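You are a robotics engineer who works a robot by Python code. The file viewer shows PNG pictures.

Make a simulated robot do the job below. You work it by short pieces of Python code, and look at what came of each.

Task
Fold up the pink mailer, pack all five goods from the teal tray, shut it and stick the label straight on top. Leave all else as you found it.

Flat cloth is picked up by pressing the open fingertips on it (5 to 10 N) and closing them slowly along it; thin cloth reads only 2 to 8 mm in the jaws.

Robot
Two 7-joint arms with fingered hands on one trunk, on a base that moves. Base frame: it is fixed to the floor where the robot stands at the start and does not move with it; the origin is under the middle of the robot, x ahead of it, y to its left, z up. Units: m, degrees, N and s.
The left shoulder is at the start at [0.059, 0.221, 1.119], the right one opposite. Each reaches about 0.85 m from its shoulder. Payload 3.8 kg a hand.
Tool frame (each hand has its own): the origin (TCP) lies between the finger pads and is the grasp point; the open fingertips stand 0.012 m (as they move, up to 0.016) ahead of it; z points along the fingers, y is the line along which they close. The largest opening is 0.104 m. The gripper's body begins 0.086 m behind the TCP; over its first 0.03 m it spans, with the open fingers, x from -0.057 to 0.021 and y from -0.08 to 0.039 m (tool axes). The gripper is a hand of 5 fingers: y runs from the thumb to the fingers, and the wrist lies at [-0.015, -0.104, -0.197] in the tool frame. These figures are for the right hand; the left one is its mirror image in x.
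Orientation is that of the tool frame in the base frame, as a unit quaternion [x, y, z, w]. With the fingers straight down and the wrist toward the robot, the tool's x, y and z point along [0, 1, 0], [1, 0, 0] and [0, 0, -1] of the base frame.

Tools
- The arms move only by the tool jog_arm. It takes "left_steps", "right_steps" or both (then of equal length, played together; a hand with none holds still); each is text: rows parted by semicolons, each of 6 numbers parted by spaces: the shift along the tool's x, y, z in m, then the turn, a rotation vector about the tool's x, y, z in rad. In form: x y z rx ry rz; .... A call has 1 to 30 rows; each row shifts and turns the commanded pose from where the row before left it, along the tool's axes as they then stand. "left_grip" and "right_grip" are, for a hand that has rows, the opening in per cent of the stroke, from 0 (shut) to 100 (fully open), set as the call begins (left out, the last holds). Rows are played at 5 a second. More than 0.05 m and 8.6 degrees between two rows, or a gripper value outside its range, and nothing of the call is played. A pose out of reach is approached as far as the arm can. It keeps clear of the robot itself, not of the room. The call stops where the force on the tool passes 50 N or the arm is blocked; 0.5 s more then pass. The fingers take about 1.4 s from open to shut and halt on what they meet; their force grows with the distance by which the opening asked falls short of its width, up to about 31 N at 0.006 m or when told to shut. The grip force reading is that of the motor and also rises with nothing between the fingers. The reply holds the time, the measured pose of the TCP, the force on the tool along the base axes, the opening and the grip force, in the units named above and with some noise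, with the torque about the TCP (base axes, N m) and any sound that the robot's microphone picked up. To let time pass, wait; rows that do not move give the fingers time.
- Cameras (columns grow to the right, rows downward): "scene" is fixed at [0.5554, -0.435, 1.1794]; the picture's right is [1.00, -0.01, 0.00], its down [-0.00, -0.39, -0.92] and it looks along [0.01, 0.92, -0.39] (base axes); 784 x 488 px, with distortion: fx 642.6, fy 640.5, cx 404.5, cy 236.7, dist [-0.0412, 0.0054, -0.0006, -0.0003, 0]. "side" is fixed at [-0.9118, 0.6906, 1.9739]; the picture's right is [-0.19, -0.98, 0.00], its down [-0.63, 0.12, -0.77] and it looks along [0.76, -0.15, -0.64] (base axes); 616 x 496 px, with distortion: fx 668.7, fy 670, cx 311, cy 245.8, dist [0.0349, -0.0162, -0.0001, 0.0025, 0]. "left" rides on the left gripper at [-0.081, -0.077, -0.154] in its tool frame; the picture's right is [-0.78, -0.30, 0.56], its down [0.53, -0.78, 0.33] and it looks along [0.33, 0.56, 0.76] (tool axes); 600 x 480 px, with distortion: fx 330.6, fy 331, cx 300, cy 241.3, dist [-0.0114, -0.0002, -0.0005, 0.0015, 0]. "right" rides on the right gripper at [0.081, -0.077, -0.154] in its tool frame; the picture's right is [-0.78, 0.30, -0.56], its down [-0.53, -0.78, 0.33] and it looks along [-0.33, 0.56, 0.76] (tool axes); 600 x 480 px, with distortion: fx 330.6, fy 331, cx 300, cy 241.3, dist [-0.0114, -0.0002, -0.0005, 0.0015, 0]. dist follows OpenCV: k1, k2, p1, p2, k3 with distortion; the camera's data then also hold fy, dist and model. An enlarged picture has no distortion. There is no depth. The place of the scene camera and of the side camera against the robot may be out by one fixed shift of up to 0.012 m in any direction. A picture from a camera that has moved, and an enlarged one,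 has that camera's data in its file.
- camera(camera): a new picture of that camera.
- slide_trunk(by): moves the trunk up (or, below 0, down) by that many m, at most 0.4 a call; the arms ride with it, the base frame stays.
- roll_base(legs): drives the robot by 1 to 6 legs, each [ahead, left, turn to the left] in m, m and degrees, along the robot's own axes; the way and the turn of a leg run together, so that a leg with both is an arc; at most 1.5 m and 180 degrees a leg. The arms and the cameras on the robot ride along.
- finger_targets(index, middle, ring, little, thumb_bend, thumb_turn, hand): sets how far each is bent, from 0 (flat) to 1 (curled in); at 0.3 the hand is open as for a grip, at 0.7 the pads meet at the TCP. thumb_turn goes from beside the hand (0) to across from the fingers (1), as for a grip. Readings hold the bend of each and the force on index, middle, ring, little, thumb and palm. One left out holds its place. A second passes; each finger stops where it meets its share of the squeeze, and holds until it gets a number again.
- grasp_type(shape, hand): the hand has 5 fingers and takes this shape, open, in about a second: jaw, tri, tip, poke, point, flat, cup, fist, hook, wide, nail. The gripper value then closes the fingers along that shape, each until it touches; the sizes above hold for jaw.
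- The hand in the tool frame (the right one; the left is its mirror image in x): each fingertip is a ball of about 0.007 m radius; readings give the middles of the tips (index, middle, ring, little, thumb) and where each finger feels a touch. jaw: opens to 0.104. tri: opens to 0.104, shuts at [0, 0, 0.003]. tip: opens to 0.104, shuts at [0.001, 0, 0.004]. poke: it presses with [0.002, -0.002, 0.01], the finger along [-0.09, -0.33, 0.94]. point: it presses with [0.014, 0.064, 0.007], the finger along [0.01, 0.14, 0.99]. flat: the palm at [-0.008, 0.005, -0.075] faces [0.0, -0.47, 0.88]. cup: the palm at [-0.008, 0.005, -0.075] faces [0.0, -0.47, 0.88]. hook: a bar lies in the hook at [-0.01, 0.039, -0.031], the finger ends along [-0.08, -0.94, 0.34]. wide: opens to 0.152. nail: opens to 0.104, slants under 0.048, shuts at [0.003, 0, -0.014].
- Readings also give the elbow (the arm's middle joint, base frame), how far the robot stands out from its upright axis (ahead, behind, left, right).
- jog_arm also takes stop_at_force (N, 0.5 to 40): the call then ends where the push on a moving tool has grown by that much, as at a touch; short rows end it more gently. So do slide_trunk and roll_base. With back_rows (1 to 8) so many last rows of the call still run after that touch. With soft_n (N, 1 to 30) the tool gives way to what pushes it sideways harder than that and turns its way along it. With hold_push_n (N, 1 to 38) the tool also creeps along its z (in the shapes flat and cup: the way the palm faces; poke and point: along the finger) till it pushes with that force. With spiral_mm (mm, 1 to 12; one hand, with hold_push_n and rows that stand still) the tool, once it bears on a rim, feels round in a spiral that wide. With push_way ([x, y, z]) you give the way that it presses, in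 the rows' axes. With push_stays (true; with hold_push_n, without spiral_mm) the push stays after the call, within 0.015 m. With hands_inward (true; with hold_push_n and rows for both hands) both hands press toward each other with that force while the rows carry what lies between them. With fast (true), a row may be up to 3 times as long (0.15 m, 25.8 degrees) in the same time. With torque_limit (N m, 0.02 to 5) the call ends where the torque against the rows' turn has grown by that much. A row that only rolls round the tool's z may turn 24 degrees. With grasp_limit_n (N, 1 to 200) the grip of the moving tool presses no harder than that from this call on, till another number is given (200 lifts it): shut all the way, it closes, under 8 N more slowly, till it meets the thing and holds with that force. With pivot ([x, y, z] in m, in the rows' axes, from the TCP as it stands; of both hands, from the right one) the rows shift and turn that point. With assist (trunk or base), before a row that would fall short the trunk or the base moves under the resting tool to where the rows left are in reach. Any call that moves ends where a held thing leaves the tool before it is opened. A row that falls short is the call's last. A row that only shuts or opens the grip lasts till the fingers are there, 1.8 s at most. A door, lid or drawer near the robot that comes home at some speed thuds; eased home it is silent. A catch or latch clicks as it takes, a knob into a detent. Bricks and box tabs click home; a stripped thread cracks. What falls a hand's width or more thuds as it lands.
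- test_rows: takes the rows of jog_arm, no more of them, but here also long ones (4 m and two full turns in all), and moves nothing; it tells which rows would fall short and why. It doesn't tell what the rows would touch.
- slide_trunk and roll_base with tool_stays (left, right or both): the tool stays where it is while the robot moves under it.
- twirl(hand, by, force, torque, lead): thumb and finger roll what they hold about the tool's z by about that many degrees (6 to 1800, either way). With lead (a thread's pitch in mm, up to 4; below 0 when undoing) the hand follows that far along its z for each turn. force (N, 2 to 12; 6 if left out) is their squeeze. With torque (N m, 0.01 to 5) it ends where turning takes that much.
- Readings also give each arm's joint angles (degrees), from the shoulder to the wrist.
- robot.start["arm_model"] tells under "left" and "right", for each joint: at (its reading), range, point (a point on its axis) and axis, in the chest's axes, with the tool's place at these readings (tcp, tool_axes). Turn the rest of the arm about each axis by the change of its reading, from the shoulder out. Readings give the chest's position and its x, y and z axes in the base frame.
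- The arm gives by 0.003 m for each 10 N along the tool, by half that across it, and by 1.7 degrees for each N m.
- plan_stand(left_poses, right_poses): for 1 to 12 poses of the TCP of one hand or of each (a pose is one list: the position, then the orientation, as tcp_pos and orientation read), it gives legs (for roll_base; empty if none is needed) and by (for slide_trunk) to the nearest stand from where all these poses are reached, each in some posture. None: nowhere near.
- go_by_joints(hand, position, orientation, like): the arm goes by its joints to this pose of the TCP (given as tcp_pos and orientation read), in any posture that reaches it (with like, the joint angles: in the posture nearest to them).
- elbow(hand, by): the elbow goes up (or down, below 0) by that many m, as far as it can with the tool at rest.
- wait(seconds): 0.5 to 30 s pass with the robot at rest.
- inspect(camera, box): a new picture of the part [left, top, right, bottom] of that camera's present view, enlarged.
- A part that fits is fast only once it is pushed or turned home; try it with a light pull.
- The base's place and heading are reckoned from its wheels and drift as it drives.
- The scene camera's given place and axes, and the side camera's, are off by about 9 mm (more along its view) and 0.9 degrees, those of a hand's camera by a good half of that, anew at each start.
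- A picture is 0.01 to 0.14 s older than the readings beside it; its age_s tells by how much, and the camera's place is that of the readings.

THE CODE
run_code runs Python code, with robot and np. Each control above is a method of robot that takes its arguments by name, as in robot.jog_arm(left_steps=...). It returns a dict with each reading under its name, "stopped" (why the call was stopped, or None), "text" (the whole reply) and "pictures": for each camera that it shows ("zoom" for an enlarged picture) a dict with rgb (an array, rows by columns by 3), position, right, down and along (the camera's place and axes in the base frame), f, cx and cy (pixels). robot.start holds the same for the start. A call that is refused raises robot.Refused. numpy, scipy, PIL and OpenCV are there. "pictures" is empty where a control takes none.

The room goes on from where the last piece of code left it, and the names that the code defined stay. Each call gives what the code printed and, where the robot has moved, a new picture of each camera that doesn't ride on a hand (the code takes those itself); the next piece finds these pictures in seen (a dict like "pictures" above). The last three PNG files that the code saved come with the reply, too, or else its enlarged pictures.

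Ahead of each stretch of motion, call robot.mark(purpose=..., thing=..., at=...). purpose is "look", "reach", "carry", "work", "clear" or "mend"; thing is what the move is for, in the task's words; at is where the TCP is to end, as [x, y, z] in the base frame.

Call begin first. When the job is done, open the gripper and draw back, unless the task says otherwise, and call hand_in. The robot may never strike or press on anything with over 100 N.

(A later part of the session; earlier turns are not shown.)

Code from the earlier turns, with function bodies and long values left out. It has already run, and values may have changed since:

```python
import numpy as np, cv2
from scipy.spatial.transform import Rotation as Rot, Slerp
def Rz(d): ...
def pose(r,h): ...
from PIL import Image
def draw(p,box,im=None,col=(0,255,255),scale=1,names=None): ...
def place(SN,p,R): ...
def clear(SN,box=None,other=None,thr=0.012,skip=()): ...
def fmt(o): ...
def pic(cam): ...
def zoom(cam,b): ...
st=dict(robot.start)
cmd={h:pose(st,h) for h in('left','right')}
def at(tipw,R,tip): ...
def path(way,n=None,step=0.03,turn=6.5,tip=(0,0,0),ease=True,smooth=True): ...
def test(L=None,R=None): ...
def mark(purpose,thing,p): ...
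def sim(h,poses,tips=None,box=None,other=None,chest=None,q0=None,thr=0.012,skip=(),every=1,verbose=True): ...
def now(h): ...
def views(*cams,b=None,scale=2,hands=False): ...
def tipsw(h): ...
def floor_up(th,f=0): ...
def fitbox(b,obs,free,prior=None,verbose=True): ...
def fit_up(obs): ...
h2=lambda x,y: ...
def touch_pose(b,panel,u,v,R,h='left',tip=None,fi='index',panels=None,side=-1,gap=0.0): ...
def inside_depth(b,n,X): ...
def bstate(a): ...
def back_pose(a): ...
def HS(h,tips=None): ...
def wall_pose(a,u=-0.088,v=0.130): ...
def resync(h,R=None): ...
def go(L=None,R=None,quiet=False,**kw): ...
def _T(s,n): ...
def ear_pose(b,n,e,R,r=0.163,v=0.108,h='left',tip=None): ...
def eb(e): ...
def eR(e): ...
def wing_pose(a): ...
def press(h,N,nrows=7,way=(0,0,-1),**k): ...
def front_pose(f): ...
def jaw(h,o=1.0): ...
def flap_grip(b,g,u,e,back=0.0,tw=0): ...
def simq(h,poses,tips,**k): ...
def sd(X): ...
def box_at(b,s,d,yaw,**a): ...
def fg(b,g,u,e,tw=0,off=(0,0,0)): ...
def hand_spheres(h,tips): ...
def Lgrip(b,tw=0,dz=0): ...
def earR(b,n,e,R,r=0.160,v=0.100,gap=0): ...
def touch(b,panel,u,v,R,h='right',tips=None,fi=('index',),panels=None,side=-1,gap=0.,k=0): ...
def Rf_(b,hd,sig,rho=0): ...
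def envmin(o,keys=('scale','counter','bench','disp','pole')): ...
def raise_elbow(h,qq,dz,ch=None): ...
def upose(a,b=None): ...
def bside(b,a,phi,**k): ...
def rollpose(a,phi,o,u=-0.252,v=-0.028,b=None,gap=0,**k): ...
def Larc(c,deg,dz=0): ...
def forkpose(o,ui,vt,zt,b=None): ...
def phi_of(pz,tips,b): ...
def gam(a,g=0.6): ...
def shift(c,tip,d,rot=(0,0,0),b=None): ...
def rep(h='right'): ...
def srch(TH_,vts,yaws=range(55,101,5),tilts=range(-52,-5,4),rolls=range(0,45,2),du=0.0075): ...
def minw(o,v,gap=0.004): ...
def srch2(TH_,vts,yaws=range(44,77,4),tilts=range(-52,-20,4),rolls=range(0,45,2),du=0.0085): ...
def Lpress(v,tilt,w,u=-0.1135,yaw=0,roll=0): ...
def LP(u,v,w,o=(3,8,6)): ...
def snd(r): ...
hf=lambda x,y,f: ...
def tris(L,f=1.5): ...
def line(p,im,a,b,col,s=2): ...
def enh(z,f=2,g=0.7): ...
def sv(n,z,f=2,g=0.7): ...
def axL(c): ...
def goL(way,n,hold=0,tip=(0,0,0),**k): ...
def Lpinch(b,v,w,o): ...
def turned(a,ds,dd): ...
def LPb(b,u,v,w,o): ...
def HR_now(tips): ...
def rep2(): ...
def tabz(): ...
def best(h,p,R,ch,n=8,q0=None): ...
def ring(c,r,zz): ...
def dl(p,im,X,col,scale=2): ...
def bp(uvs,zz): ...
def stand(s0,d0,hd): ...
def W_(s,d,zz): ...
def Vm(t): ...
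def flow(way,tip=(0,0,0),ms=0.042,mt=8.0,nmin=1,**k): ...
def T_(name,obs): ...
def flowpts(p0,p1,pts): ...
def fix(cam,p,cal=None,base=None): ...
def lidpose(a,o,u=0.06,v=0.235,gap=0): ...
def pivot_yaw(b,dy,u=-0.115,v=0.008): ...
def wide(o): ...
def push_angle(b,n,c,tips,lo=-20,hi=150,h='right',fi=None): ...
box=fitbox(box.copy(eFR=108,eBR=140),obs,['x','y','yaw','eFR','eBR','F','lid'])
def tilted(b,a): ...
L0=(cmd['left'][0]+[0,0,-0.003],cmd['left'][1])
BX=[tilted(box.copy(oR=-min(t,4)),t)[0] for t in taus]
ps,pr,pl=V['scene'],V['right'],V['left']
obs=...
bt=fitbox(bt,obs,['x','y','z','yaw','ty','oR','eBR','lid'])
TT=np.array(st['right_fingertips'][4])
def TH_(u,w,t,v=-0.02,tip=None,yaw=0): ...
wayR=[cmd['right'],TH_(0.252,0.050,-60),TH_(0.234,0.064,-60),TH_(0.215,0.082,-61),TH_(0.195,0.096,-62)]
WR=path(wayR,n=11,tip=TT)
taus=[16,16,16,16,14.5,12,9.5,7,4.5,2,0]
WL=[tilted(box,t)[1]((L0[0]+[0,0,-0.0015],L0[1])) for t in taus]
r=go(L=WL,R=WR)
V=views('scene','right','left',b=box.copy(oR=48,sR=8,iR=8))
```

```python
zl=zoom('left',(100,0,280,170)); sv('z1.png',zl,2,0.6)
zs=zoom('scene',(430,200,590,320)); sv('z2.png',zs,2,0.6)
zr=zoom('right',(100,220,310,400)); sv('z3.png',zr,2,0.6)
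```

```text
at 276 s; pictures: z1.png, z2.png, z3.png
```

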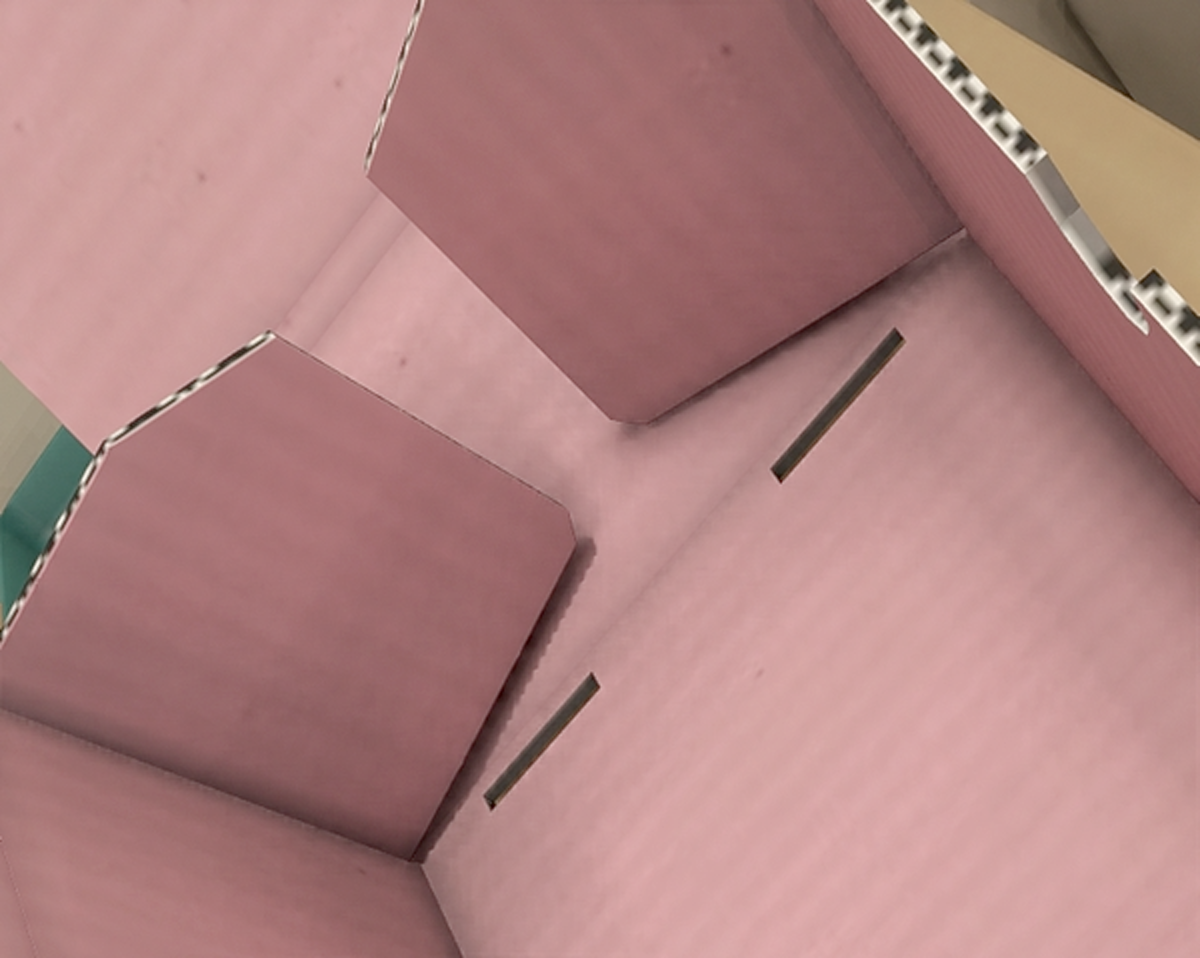

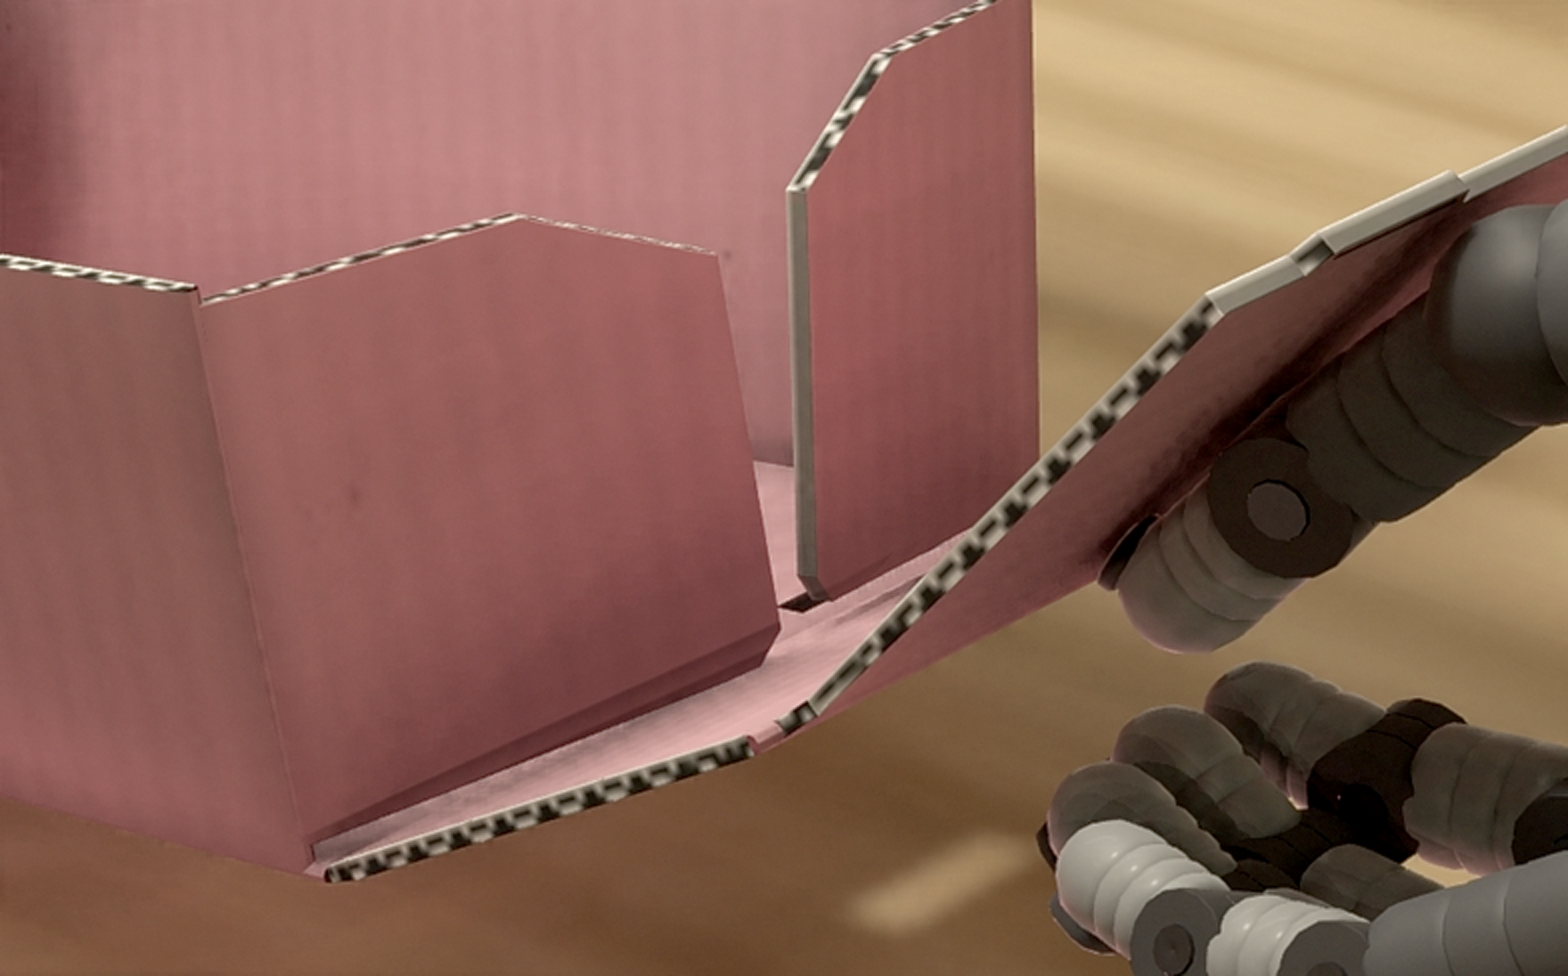

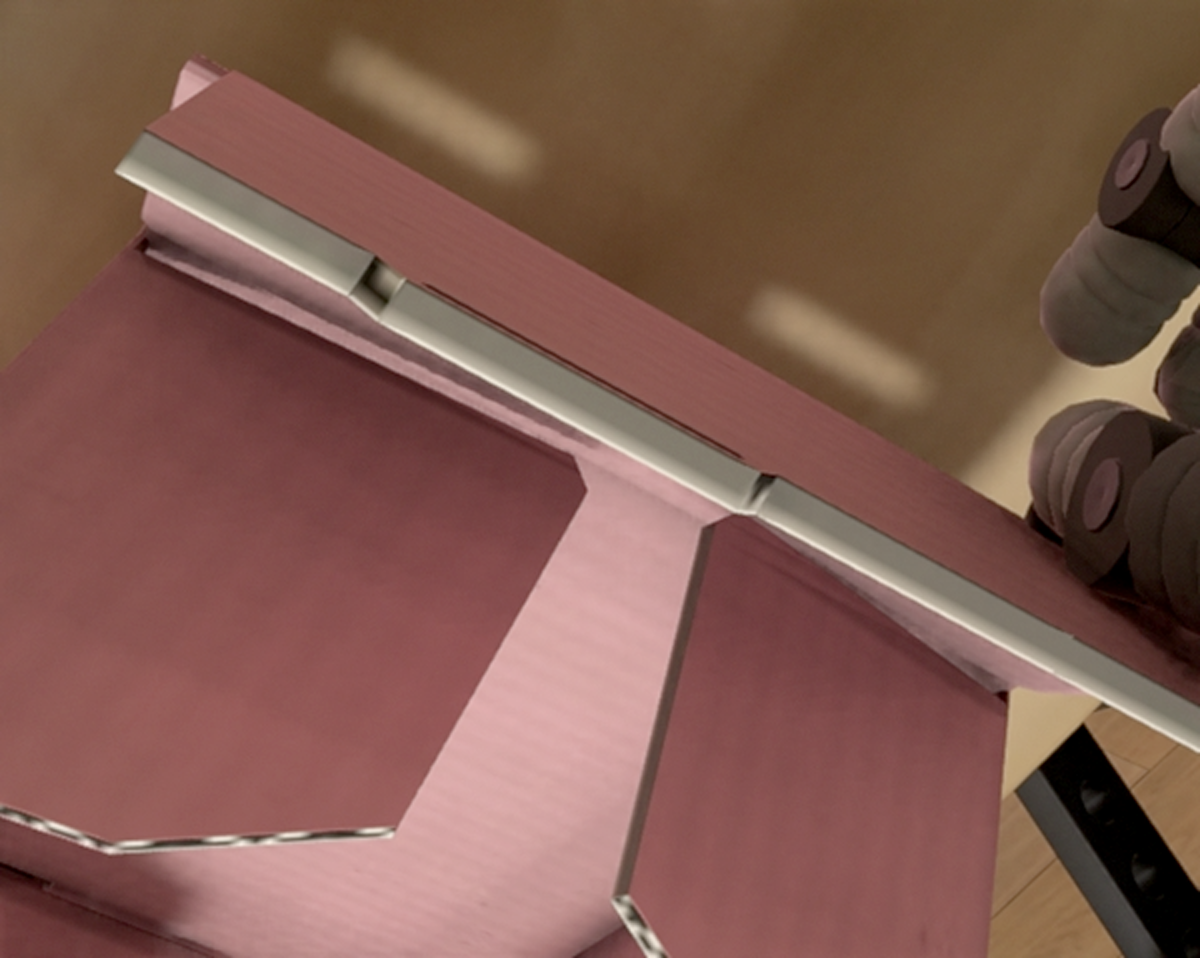

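```python
obs=[(zl,h2(838,405),'floor',(110,-37.5)),(zl,h2(541,741),'floor',(110,37.5)),(zl,h2(369,175),'eFR',(179,-125)),(zl,h2(648,422),'eFR',(175,-72)),(zl,h2(273,336),'eBR',(179,125)),(zl,h2(576,542),'eBR',(175,72)),
 (zs,h2(717,255),'eFR',(179,-125),-3),(zs,h2(804,190),'eBR',(179,125),-3),(zs,h2(197,289),'F',(112.5,-142),-3),(zs,h2(752,738),'oR',(189.1,-71)),(zs,h2(1205,294),'iR',(267.5,-64)),(zs,h2(325,872),'oR',(116,-71)),
 (zr,h2(116,172),'iR',(267.5,64)),(zr,h2(397,836),'eBR',(179,125),-3),(zr,h2(633,897),'eFR',(179,-125),-3),(V['left'],h2(869,487),'oL',(-116,-71),-3),(V['left'],h2(838,378),'F',(-112.5,-142),-3)]
b2=fitbox(bt.copy(oR=20,sR=14,iR=14,eFR=75,eBR=80),obs,['x','y','z','yaw','ty','oR','sR','iR','eBR','eFR','F','B'])
def gapE(b,n,u=0.1783,v=0.0733): 
    X=b.pt(n,u,v*(-1 if n[1]=='F' else 1),-0.003); R,t=b.T('oR'); return ((X-t)@R).round(4)
print(gapE(b2,'eFR'),gapE(b2,'eBR'))
p,R=pose(st,'right'); X=p+R@np.array(st['right_touch'][4]); Rr,t=b2.T('iR'); print('thumb on iR',((X-t)@Rr).round(4),'left edge',box.inv(b2.pt('floor',-0.1197,0,-0.003)))
```

```text
fit [0.5912 0.2297 0.8442] -48.23 [  0.     -11.9256   0.    ] {'B': 83.7, 'lid': -8.8, 'wL': -17.4, 'eBL': 90.0, 'F': 85.1, 'eFL': 90.0, 'eFR': 71.0, 'wR': -0.7, 'oL': 90.0, 'sL': 78.0, 'iL': 102.0, 'eBR': 78.8, 'oR': 23.4, 'flap': -22.0, 'sR': 8.4, 'iR': 11.4} res mm [-0.8  0.7 -1.1  0.7 -2.   2.  -1.9  1.3 -0.6 -0.3 -0.8 -0.3  1.9  1.3 -0.3  0.4 -2.3  2.  -0.4  0.2  0.4 -0.   0.2  1.4  1.3  1.1  1.8  2.2  1.5  0.2  0.7  1.1  0.4 -0.7]
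[ 0.1395 -0.012  -0.001 ] [0.1326 0.0095 0.0039]
thumb on iR [ 0.2124 -0.0191 -0.002 ] left edge [[-0.1149 -0.0021 -0.0078]]
at 276 s; pictures: none, as the robot has not moved
```

```python
wayR=[cmd['right'],TH_(0.178,0.108,-63),TH_(0.160,0.116,-64)]
WR=path(wayR,n=6,tip=TT)
r=go(R=WR,stop_at_force=7); snd(r)
zl=zoom('left',(60,0,300,200)); sv('z1.png',zl,1,0.6)
V=views('scene','right')
```

```text
t 278.2 stopped: None
  left {'tcp_pos': [0.5196, 0.3189, 0.8573], 'wrist_force': [-3.2, 2.7, 15.8], 'torque': [-0.25, -0.23, -0.04], 'width': 0.003, 'finger forces': [20.3, 10.9, 2.1, 0.0, 33.7, 0.0]}
  right {'tcp_pos': [0.686, 0.0924, 0.9322], 'wrist_force': [0.6, -0.6, -0.8], 'torque': [-0.03, 0.02, 0.02], 'width': 0.0073, 'finger forces': [0.1, 0.0, 0.0, 0.0, 2.0, 0.0]}
  + left_touch [[-0.0056, 0.0007, 0.0038], [0.0076, -0.0008, 0.0075], [0.0262, -0.0051, -0.0005], None, [-0.0012, -0.0115, 0.0015]]
  + right_touch [None, None, None, None, [0.003, -0.0185, 0.008]]
  + right joints allow a turn about the tool's z of [50.0, -70.0]
  err right [0.  0.2 0.6] 0.2 elbow [0.5185, -0.2382, 1.1208] [97.6, 82.0, -89.0, 89.0, -63.3, 86.6, -85.6]
at 278 s; pictures: scene, side, z1.png, v_scene.png, v_right.png
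```

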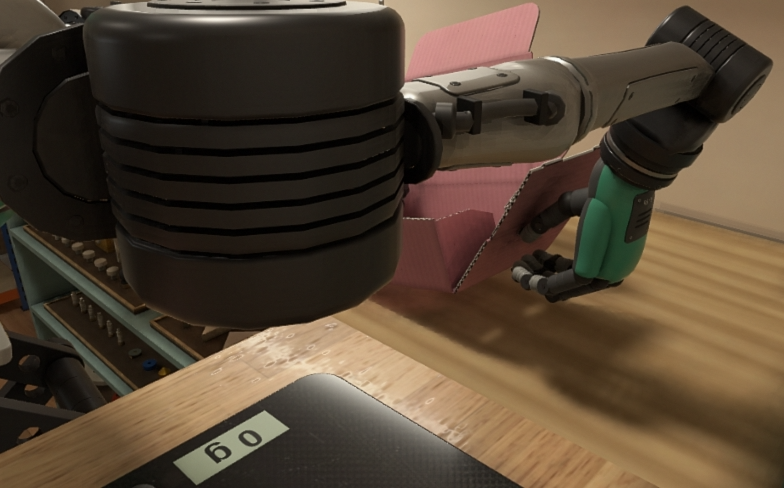

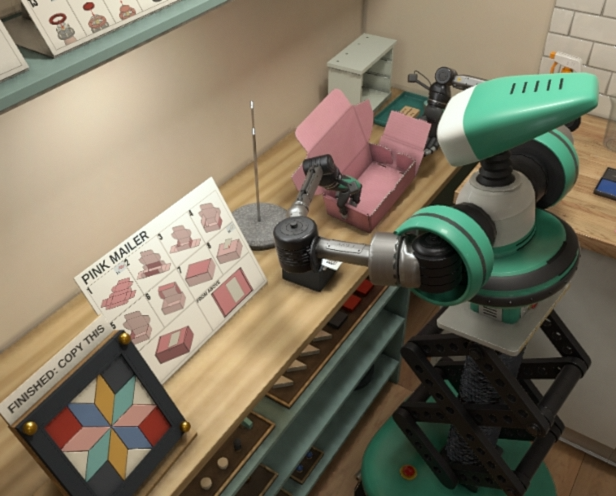

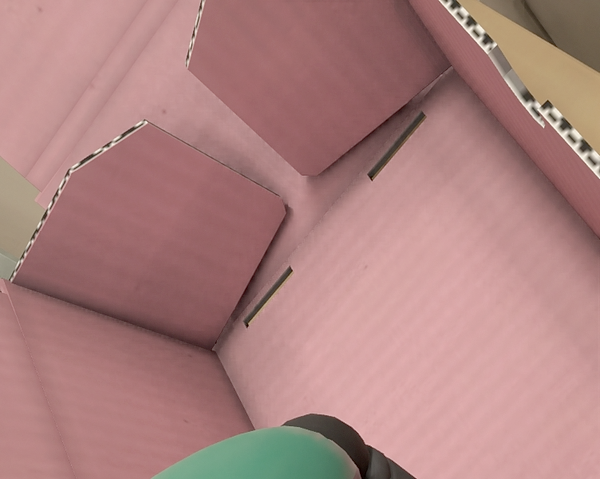

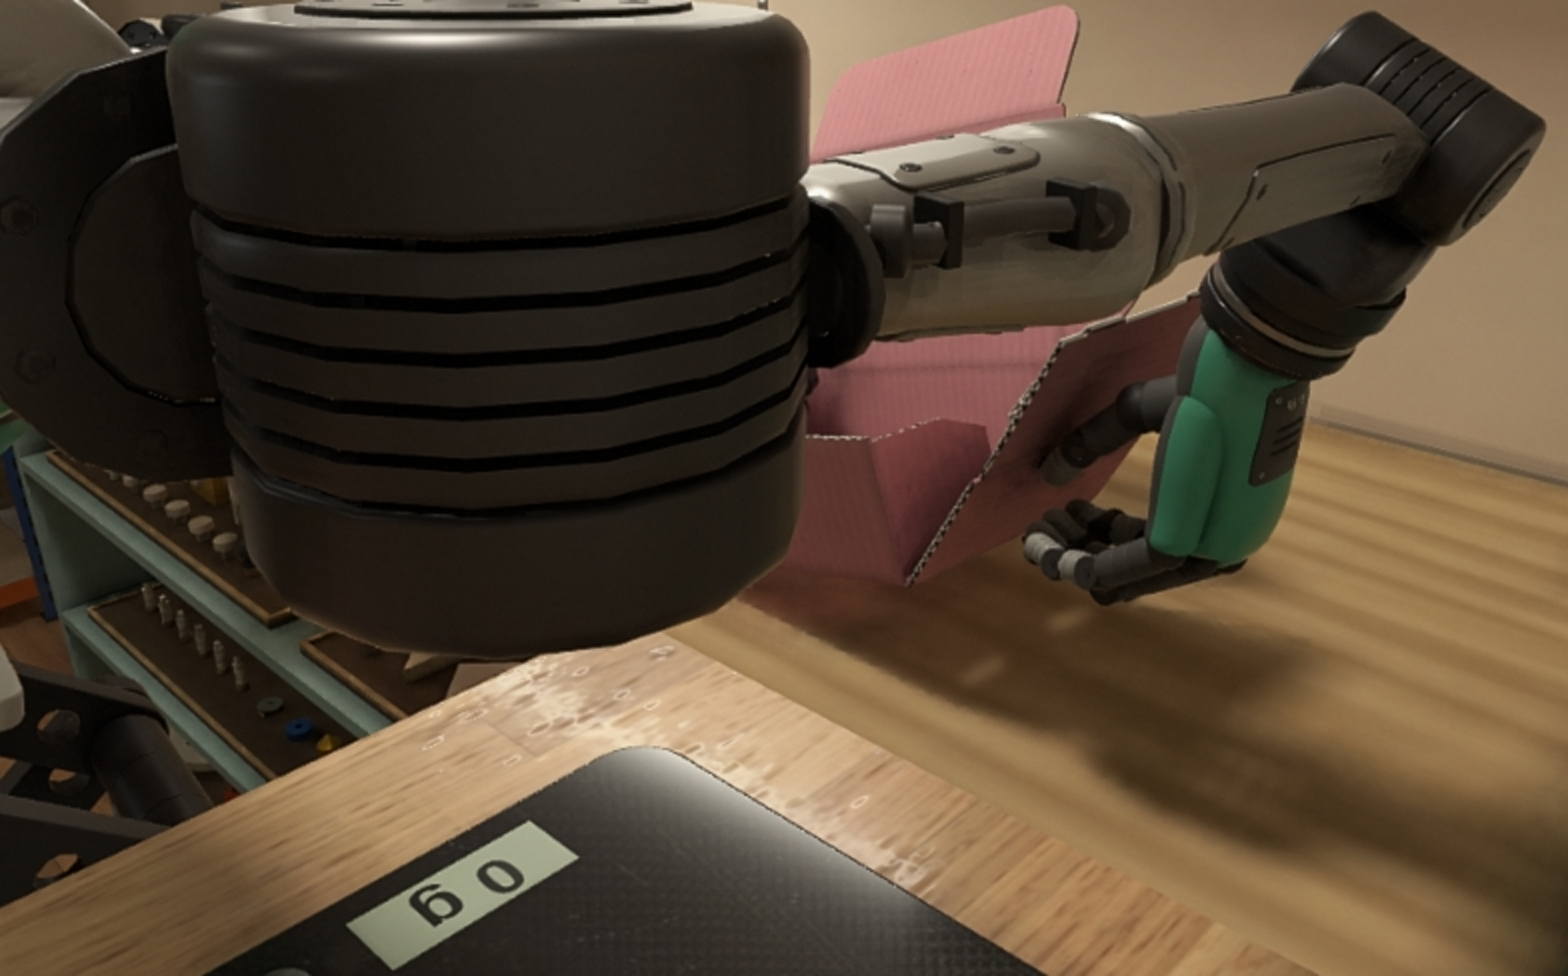

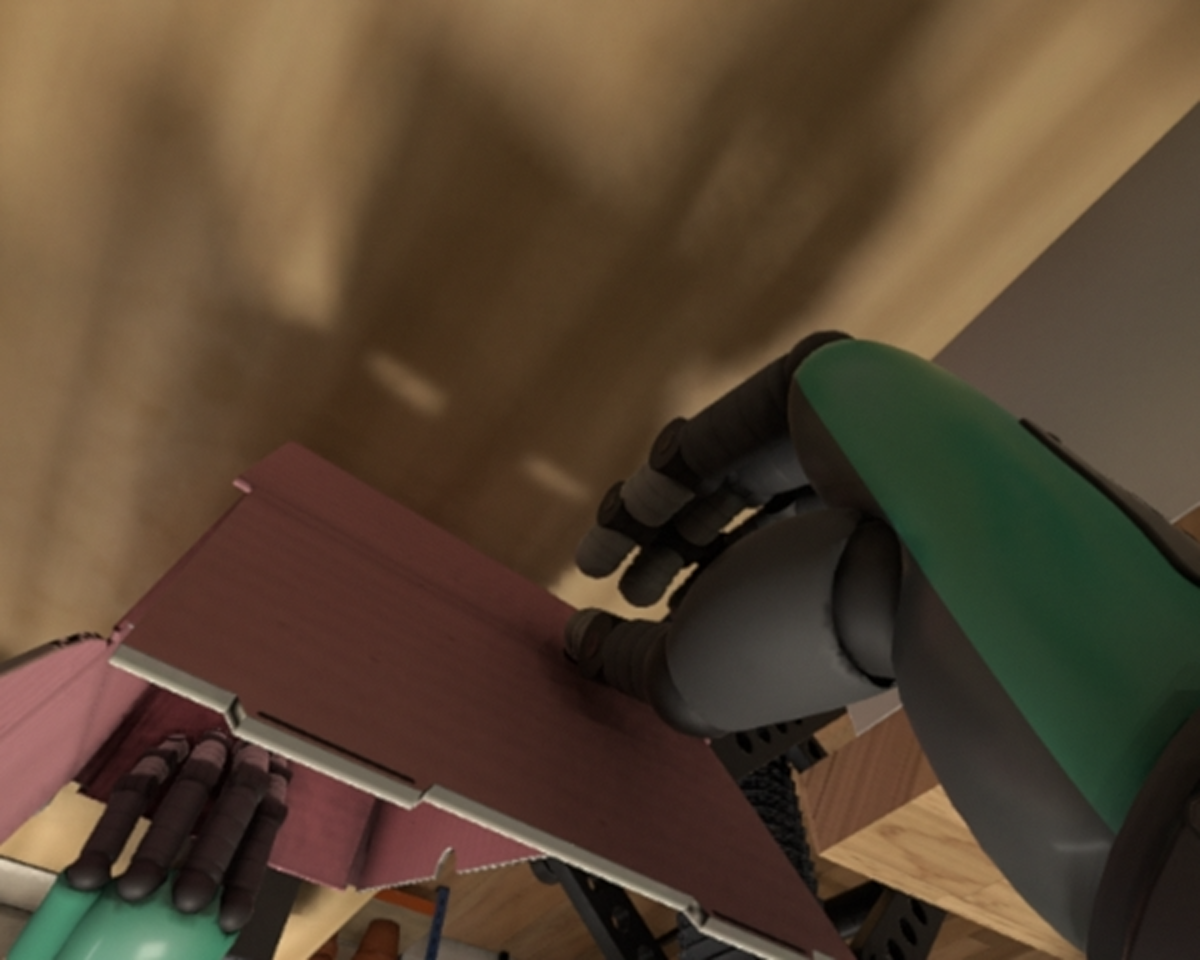

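```python
ps,pr=V['scene'],V['right']; pl=pic('left'); sv('z1.png',pl,2,0.7)
obs=[(zl,np.array([397,147]),'floor',(110,-37.5)),(zl,np.array([269,297]),'floor',(110,37.5)),(zl,np.array([188,68]),'eFR',(179,-125)),(zl,np.array([316,175]),'eFR',(175,-72)),(zl,np.array([147,122]),'eBR',(179,125)),(zl,np.array([286,208]),'eBR',(175,72)),(zl,np.array([37,201]),'oR',(189.1,71)),
 (ps,h2(907,583),'oR',(116,-71),-1.5),(ps,h2(1061,341),'iR',(267.5,-64),-1.5),(ps,h2(869,438),'F',(112.5,-142),-3),(ps,h2(1064,104),'lid',(105,278)),
 (pr,h2(110,660),'iR',(267.5,64)),(pr,h2(237,483),'oR',(189.1,71),-1.5),(pr,h2(290,443),'oR',(116,71),-3),(pr,h2(348,888),'F',(-112.5,-142))]
b2=fitbox(b2.copy(oR=50,sR=3,iR=3,eFR=82,eBR=82),obs,['x','y','z','yaw','ty','oR','sR','iR','eBR','eFR','F','B'])
p,R=pose(st,'right'); X=p+R@np.array(st['right_touch'][4]); Rr,t=b2.T('oR'); print('thumb on oR',((X-t)@Rr).round(4),'left edge',box.inv(b2.pt('floor',-0.1197,0,-0.003)), 'pinch',box.inv(tipsw('left')).round(4)[[0,4]])
Image.fromarray(draw(pl,b2,scale=2)).save('z1.png')
```

```text
fit [0.5923 0.2322 0.853 ] -48.5 [  0.     -15.7645   0.    ] {'B': 84.4, 'lid': -8.8, 'wL': -17.4, 'eBL': 90.0, 'F': 88.1, 'eFL': 90.0, 'eFR': 74.9, 'wR': -0.7, 'oL': 90.0, 'sL': 78.0, 'iL': 102.0, 'eBR': 81.8, 'oR': 44.9, 'flap': -22.0, 'sR': 1.2, 'iR': 1.4} res mm [-0.6  0.8 -1.9  1.4 -2.9  2.2 -0.5 -1.6 -0.7 -0.6 -0.8  2.1 -1.3  0.1  0.7  1.5  0.   1.2 -0.4 -0.5 -1.2  4.1  1.9  2.   1.9  0.2  2.6 -0.4  0.4  1.6]
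thumb on oR [ 0.1892 -0.0194 -0.0035] left edge [[-0.114   0.001  -0.0067]] pinch [[-0.1097 -0.0018  0.0302]
 [-0.1287  0.0037  0.0297]]
at 278 s; pictures: z1.png
```

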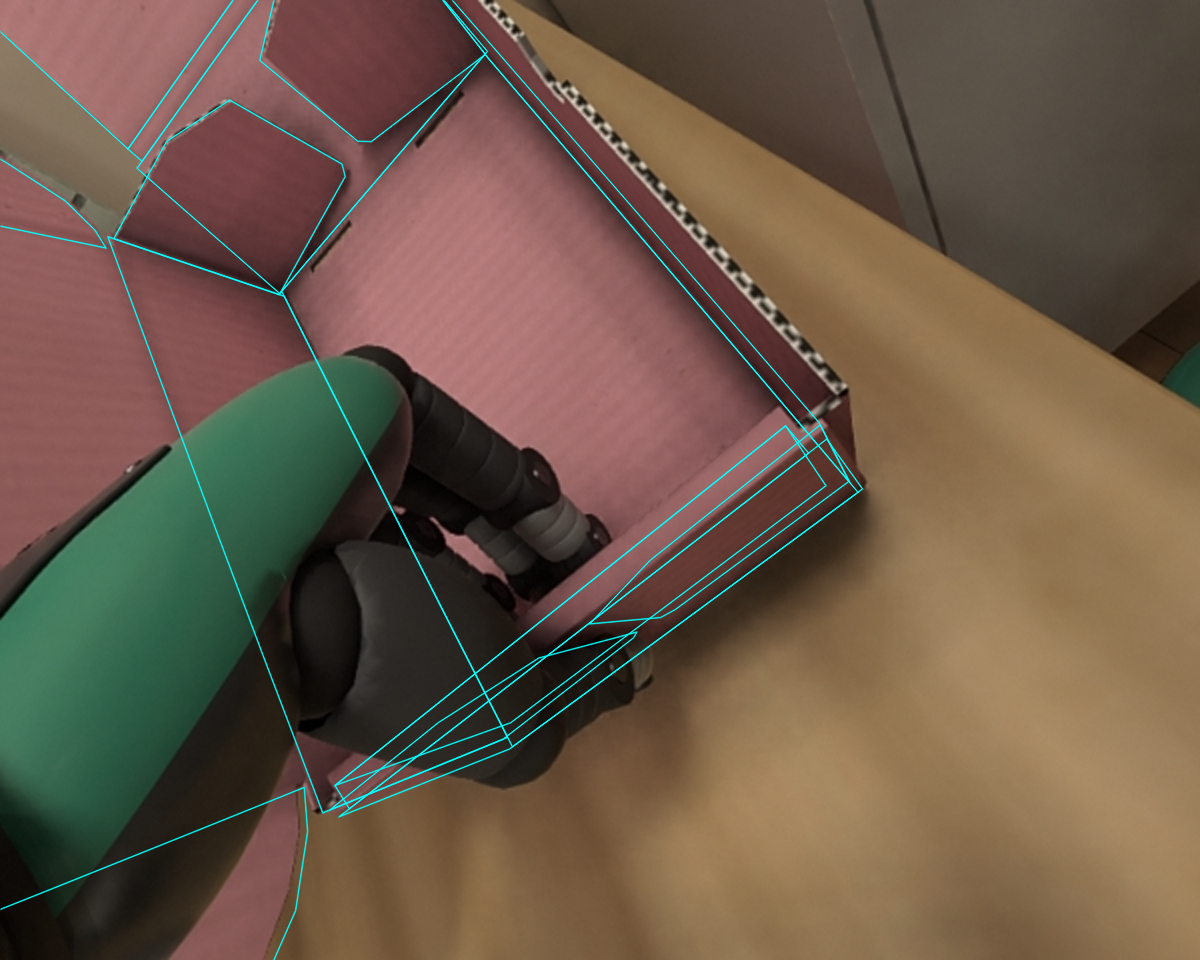

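```python
Pv=b2.pt('floor',-0.1197,0,-0.003); Pv[2]=0.8213
box=b2.copy(oR=78,sR=0,iR=0,eFR=86,eBR=87); box.tilt=np.zeros(3); box.c=Pv+Rz(box.yaw)@np.array([0.1197,0,0.003])
print(box.c)
TT=np.array(st['right_fingertips'][4]); p,R=pose(st,'right'); Rr,t=b2.T('oR'); loc=((p+R@TT)-t)@Rr; loc[1]=-0.02
n=9; WR=[];WL=[]; L1=cmd['left']; pin=np.array([0,-0.004,0.004]); pin0=L1[0]+L1[1]@pin
pm=pose(st,'left'); pinm=pm[0]+pm[1]@pin
for f in np.arange(1,n+1)/n:
    f=f-0.27*np.sin(2*np.pi*f)/(2*np.pi)
    bb=tilted(box.copy(oR=45+33*f),15.8*(1-f))[0]; Rr,t=bb.T('oR'); X=Rr@loc+t
    WR.append(at(X,box.Rh(0,-64-4*f),TT))
    Q=Rot.from_rotvec(box.R@np.radians([0,15.8*f,0])).as_matrix(); d=Pv+Q@(pinm-Pv)-pinm
    WL.append(at(pin0+d+[0,0,-0.0015*f],Rot.from_rotvec(box.R@np.radians([0,9*f,0])).as_matrix()@L1[1],pin))
print(box.inv(WR[-1][0]+WR[-1][1]@TT),d@box.R)
o,_=simq('right',WR,np.array(st['right_fingertips']),thr=0.015); o,_=simq('left',WL,np.array(st['left_fingertips']),thr=0.015)
mark('work','pink mailer: right side wall raised',WR[-1][0])
r=go(L=WL+[WL[-1]],R=WR+[WR[-1]]); snd(r)
V=views('scene','right','left',b=box)
```

```text
[0.5958 0.2283 0.8243]
[[ 0.1438 -0.02    0.0678]] [ 0.0088  0.     -0.0005]
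   8   ('q', [92.0, 80.0, -92.0, 86.0, -59.0, 79.0, -91.0], 'elb', [0.29, -0.36, 0.29])
   8   ('q', [93.0, 14.0, -92.0, 80.0, 100.0, -62.0, -33.0], 'elb', [-0.47, -0.12, 0.26])
t 280.3 stopped: None
  left {'tcp_pos': [0.5257, 0.3104, 0.8567], 'wrist_force': [-1.6, 3.7, 19.3], 'torque': [0.04, 0.03, -0.04], 'width': 0.0023, 'finger forces': [16.5, 8.5, 1.8, 0.1, 30.6, 0.0]}
  right {'tcp_pos': [0.6827, 0.1015, 0.8827], 'wrist_force': [0.9, -1.0, -1.1], 'torque': [0.0, 0.0, 0.02], 'width': 0.0059, 'finger forces': [0.1, 0.1, 0.1, 0.0, 1.4, 0.0]}
  + left_touch [[-0.0058, -0.0013, 0.0031], [0.0091, -0.003, 0.0025], [0.0259, -0.0047, 0.0], None, [-0.0012, -0.0107, 0.0016]]
  + right_touch [None, None, None, None, [0.0035, -0.0155, 0.0124]]
  + left joints allow a turn about the tool's z of [60.0, -160.0]
  + right joints allow a turn about the tool's z of [60.0, -60.0]
  err left [ 1.4 -0.3  7.7] 0.6 elbow [0.1923, 0.4974, 1.0898] [93.3, 14.4, -90.7, 80.1, 99.4, -62.7, -32.4]
  err right [ 1.5 -0.1  1.2] 0.3 elbow [0.52, -0.2267, 1.1079] [90.9, 79.8, -91.0, 85.9, -59.2, 79.5, -91.7]
at 280 s; pictures: scene, side, v_scene.png, v_right.png, v_left.png
```

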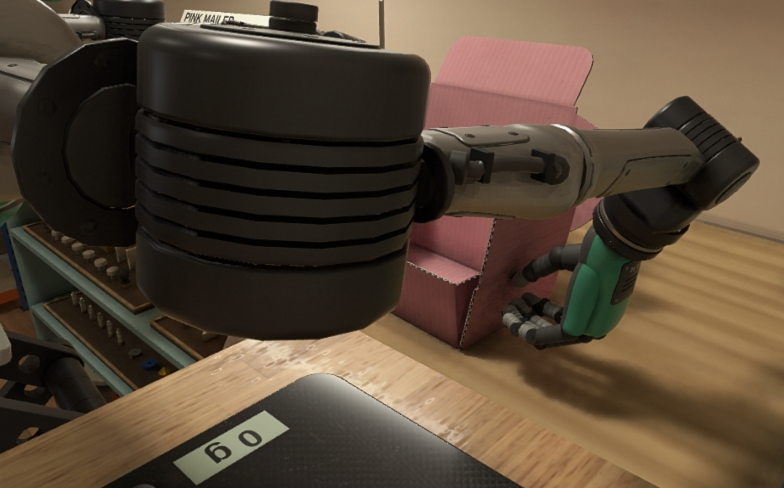

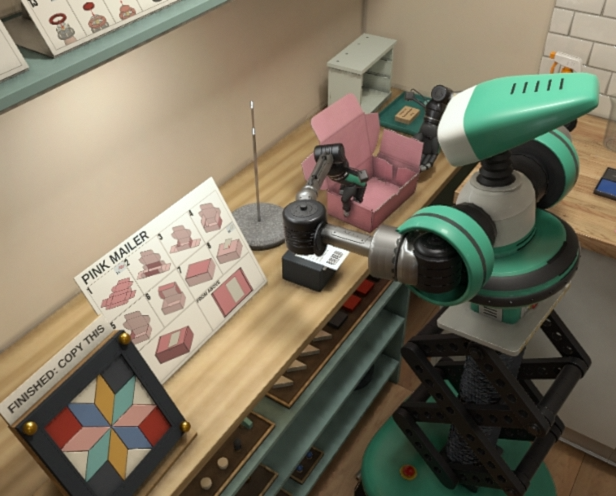

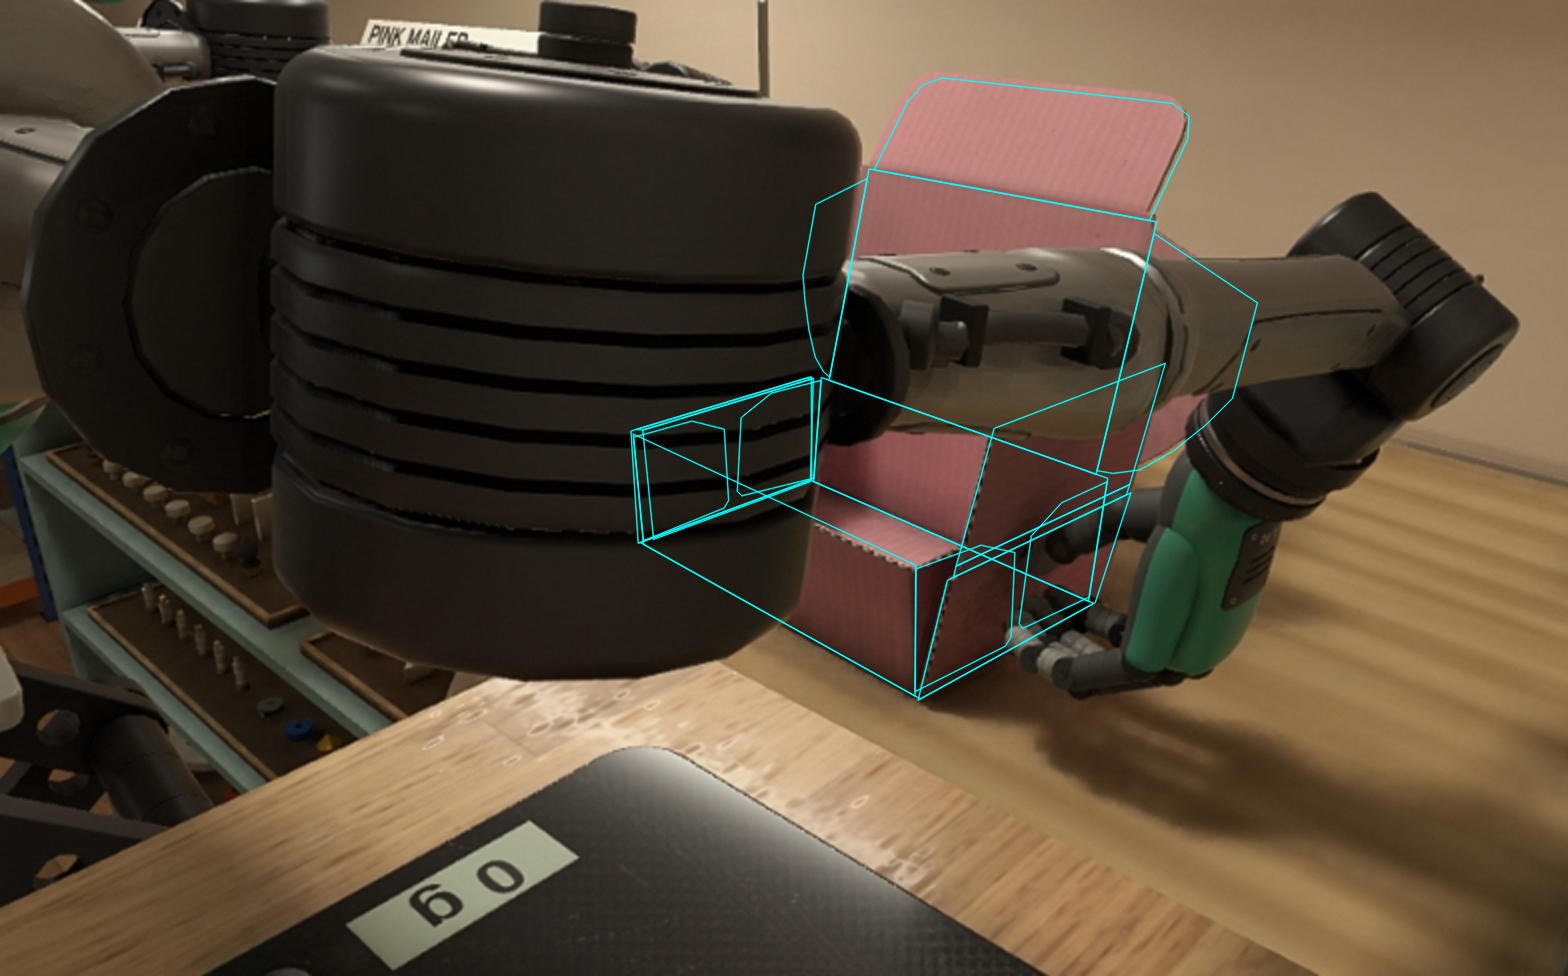

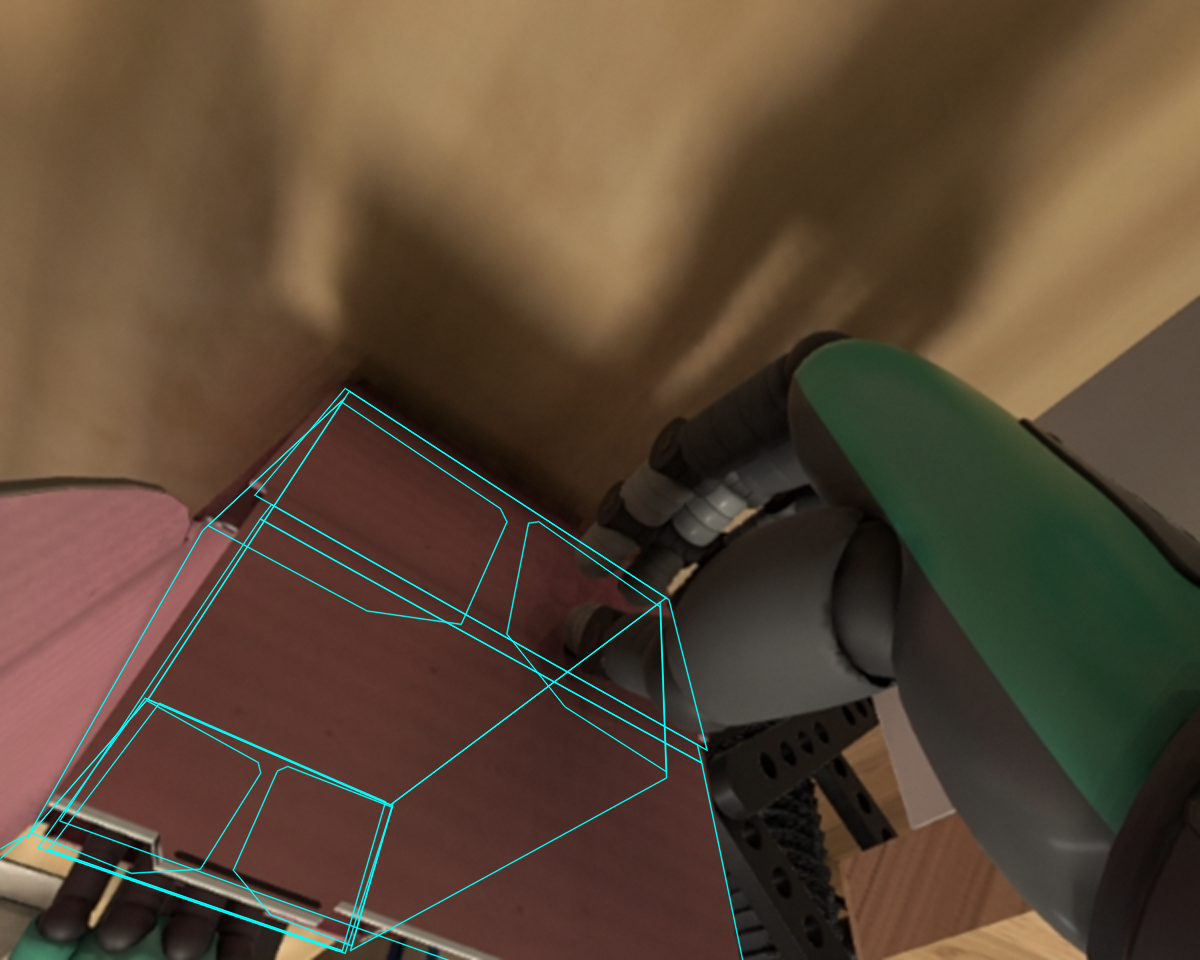

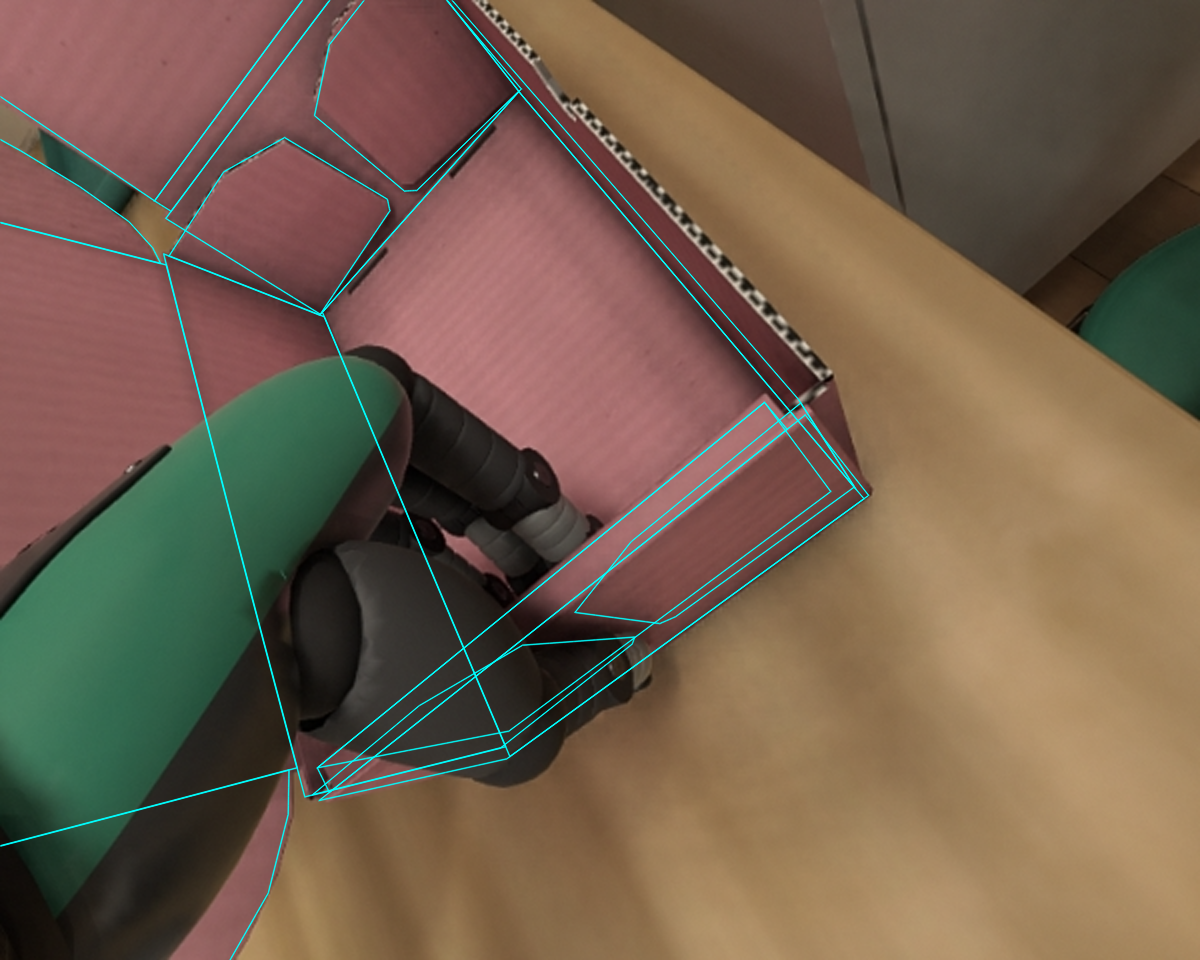

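```python
box.a.update(F=85.5,eFR=89,eBR=89)
def rollR(psi,d,D=None,wf=None,v=-0.018,uf=0.1258,rt=0.0075,sh=0.5,b=None):
    b=(b or box).copy(oR=90,sR=psi*sh,iR=psi*(1-sh)); T=b.inv(b.pt('iR',0.1993+d,v,-0.003-rt+0.0015))[0]
    if D is not None: wf=T[2]-np.sqrt(max(D**2-(uf-T[0])**2,0))
    Fp=np.array([uf,v,wf]); dd=Fp-T; D_=np.linalg.norm(dd); t=np.degrees(np.arctan2(dd[2],dd[0])); R=b.Rh(0,t)
    return at(b.P(*((T+Fp)/2)),R,(0,0,0.0045)),b,D_,t,T,Fp
RL=[rollR(40,0.047,0.072),rollR(65,0.048,0.072),rollR(90,0.049,0.072),rollR(112,0.052,0.072),rollR(135,0.052,None,0.034),rollR(155,0.048,None,0.030),rollR(180,0.046,None,0.027)]
for c,b,D,t,T,Fp in RL:
    tips=wide((D-0.014)/0.152); print(round(b.a['sR']*2),'D',round(D,4),'grip',round((D-0.014)/0.152*100),'tilt',round(t),T.round(3),Fp.round(3),fmt(clear(place(hand_spheres('right',tips),*c),b,now('left'),0.008)))
_=simq('right',[x[0] for x in RL],wide(0.3),thr=0.01)
```

```text
40 D 0.072 grip 38 tilt -63 [ 0.093 -0.018  0.123] [ 0.126 -0.018  0.059] middle/oR:-5 index/oR:-5 thumb/iR:-3 middle/eFR:-3 index/eFR:-2 ring/oR:-1 ring/eFR:2
65 D 0.072 grip 38 tilt -45 [ 0.075 -0.018  0.109] [ 0.126 -0.018  0.058] middle/oR:-5 index/oR:-4 thumb/iR:-3 middle/eFR:-2 index/eFR:-2 ring/oR:-1 ring/eFR:2
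90 D 0.072 grip 38 tilt -32 [ 0.064 -0.018  0.088] [ 0.126 -0.018  0.05 ] middle/oR:-4 index/oR:-4 thumb/iR:-3 index/eFR:-1 middle/eFR:-1 ring/oR:-1 ring/eFR:2 little/oR:6
112 D 0.072 grip 38 tilt -26 [ 0.061 -0.018  0.067] [ 0.126 -0.018  0.036] middle/oR:-4 index/oR:-4 thumb/iR:-2 ring/oR:-1 index/eFR:-1 middle/eFR:-1 ring/eFR:2 little/oR:5
135 D 0.0583 grip 29 tilt -12 [ 0.069 -0.018  0.047] [ 0.126 -0.018  0.034] middle/oR:-3 index/oR:-3 thumb/iR:-2 ring/oR:-1 index/eFR:-1 middle/eFR:0 ring/eFR:2 little/oR:2 little/eFR:5
155 D 0.043 grip 19 tilt -8 [ 0.083 -0.018  0.036] [ 0.126 -0.018  0.03 ] middle/oR:-3 index/oR:-3 ring/oR:-1 thumb/iR:-1 index/eFR:0 middle/eFR:0 little/oR:1 ring/eFR:2 little/eFR:5
180 D 0.0233 grip 6 tilt -4 [ 0.103 -0.018  0.028] [ 0.126 -0.018  0.027] middle/oR:-2 index/oR:-2 ring/oR:-1 thumb/iR:-1 index/eFR:0 middle/eFR:0 little/oR:1 ring/eFR:2 little/eFR:5 thumb/eFR:6 middle/iR:7 index/iR:7
   6   ('q', [100.0, 60.0, -101.0, 111.0, -115.0, 106.0, -42.0], 'elb', [0.25, -0.26, 0.29])
at 280 s; pictures: none, as the robot has not moved
```

```python
r=press('left',20,nrows=2,push_stays=True,quiet=True); print(r['stopped'],r['left_wrist_force'])
RL=[rollR(40,0.047,0.072,uf=0.1290),rollR(65,0.048,0.072,uf=0.1282),rollR(90,0.049,0.072,uf=0.1275),rollR(108,0.052,0.072,uf=0.1272)]
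W=path([cmd['right'],RL[0][0]],n=4)+path([x[0] for x in RL],n=10)
mark('work','pink mailer: right inner wall rolled over',W[-1][0])
r=go(R=W,right_grip=38,grasp_limit_n=12); snd(r)
print(box.inv(tipsw('right')).round(4))
V=views('scene','right','left',b=RL[-1][1])
```

```text
None [-1.0, 3.7, 19.6]
t 284.3 stopped: None
  left {'tcp_pos': [0.5257, 0.31, 0.8565], 'wrist_force': [-0.5, 3.7, 19.0], 'torque': [0.04, 0.06, -0.01], 'width': 0.0018, 'finger forces': [17.4, 8.7, 1.7, 0.0, 31.1, 0.1]}
  right {'tcp_pos': [0.6457, 0.1447, 0.8897], 'wrist_force': [0.8, -0.1, 3.0], 'torque': [0.07, 0.06, 0.02], 'width': 0.0561, 'finger forces': [0.1, 0.0, 0.0, 0.0, 2.4, 0.1]}
  + left_still pressing with 20
  + left_touch [[-0.0066, -0.0016, 0.0029], [0.0096, -0.0026, 0.0028], [0.0261, -0.005, -0.0008], None, [-0.0008, -0.0111, 0.0017]]
  + right_touch [None, None, None, None, [-0.0006, -0.0313, 0.0092]]
  + right joints allow a turn about the tool's z of [250.0, -100.0]
  err right [ 0.  -0.1  4. ] 0.3 elbow [0.551, -0.1693, 1.1261] [103.5, 67.6, -96.0, 111.2, -100.8, 96.6, -48.7]
[[ 0.1272 -0.0114  0.048 ]
 [ 0.1271 -0.0287  0.0482]
 [ 0.1284 -0.0446  0.0516]
 [ 0.135  -0.0617  0.0616]
 [ 0.0638 -0.0183  0.0756]]
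at 284 s; pictures: scene, side, v_scene.png, v_right.png, v_left.png
```

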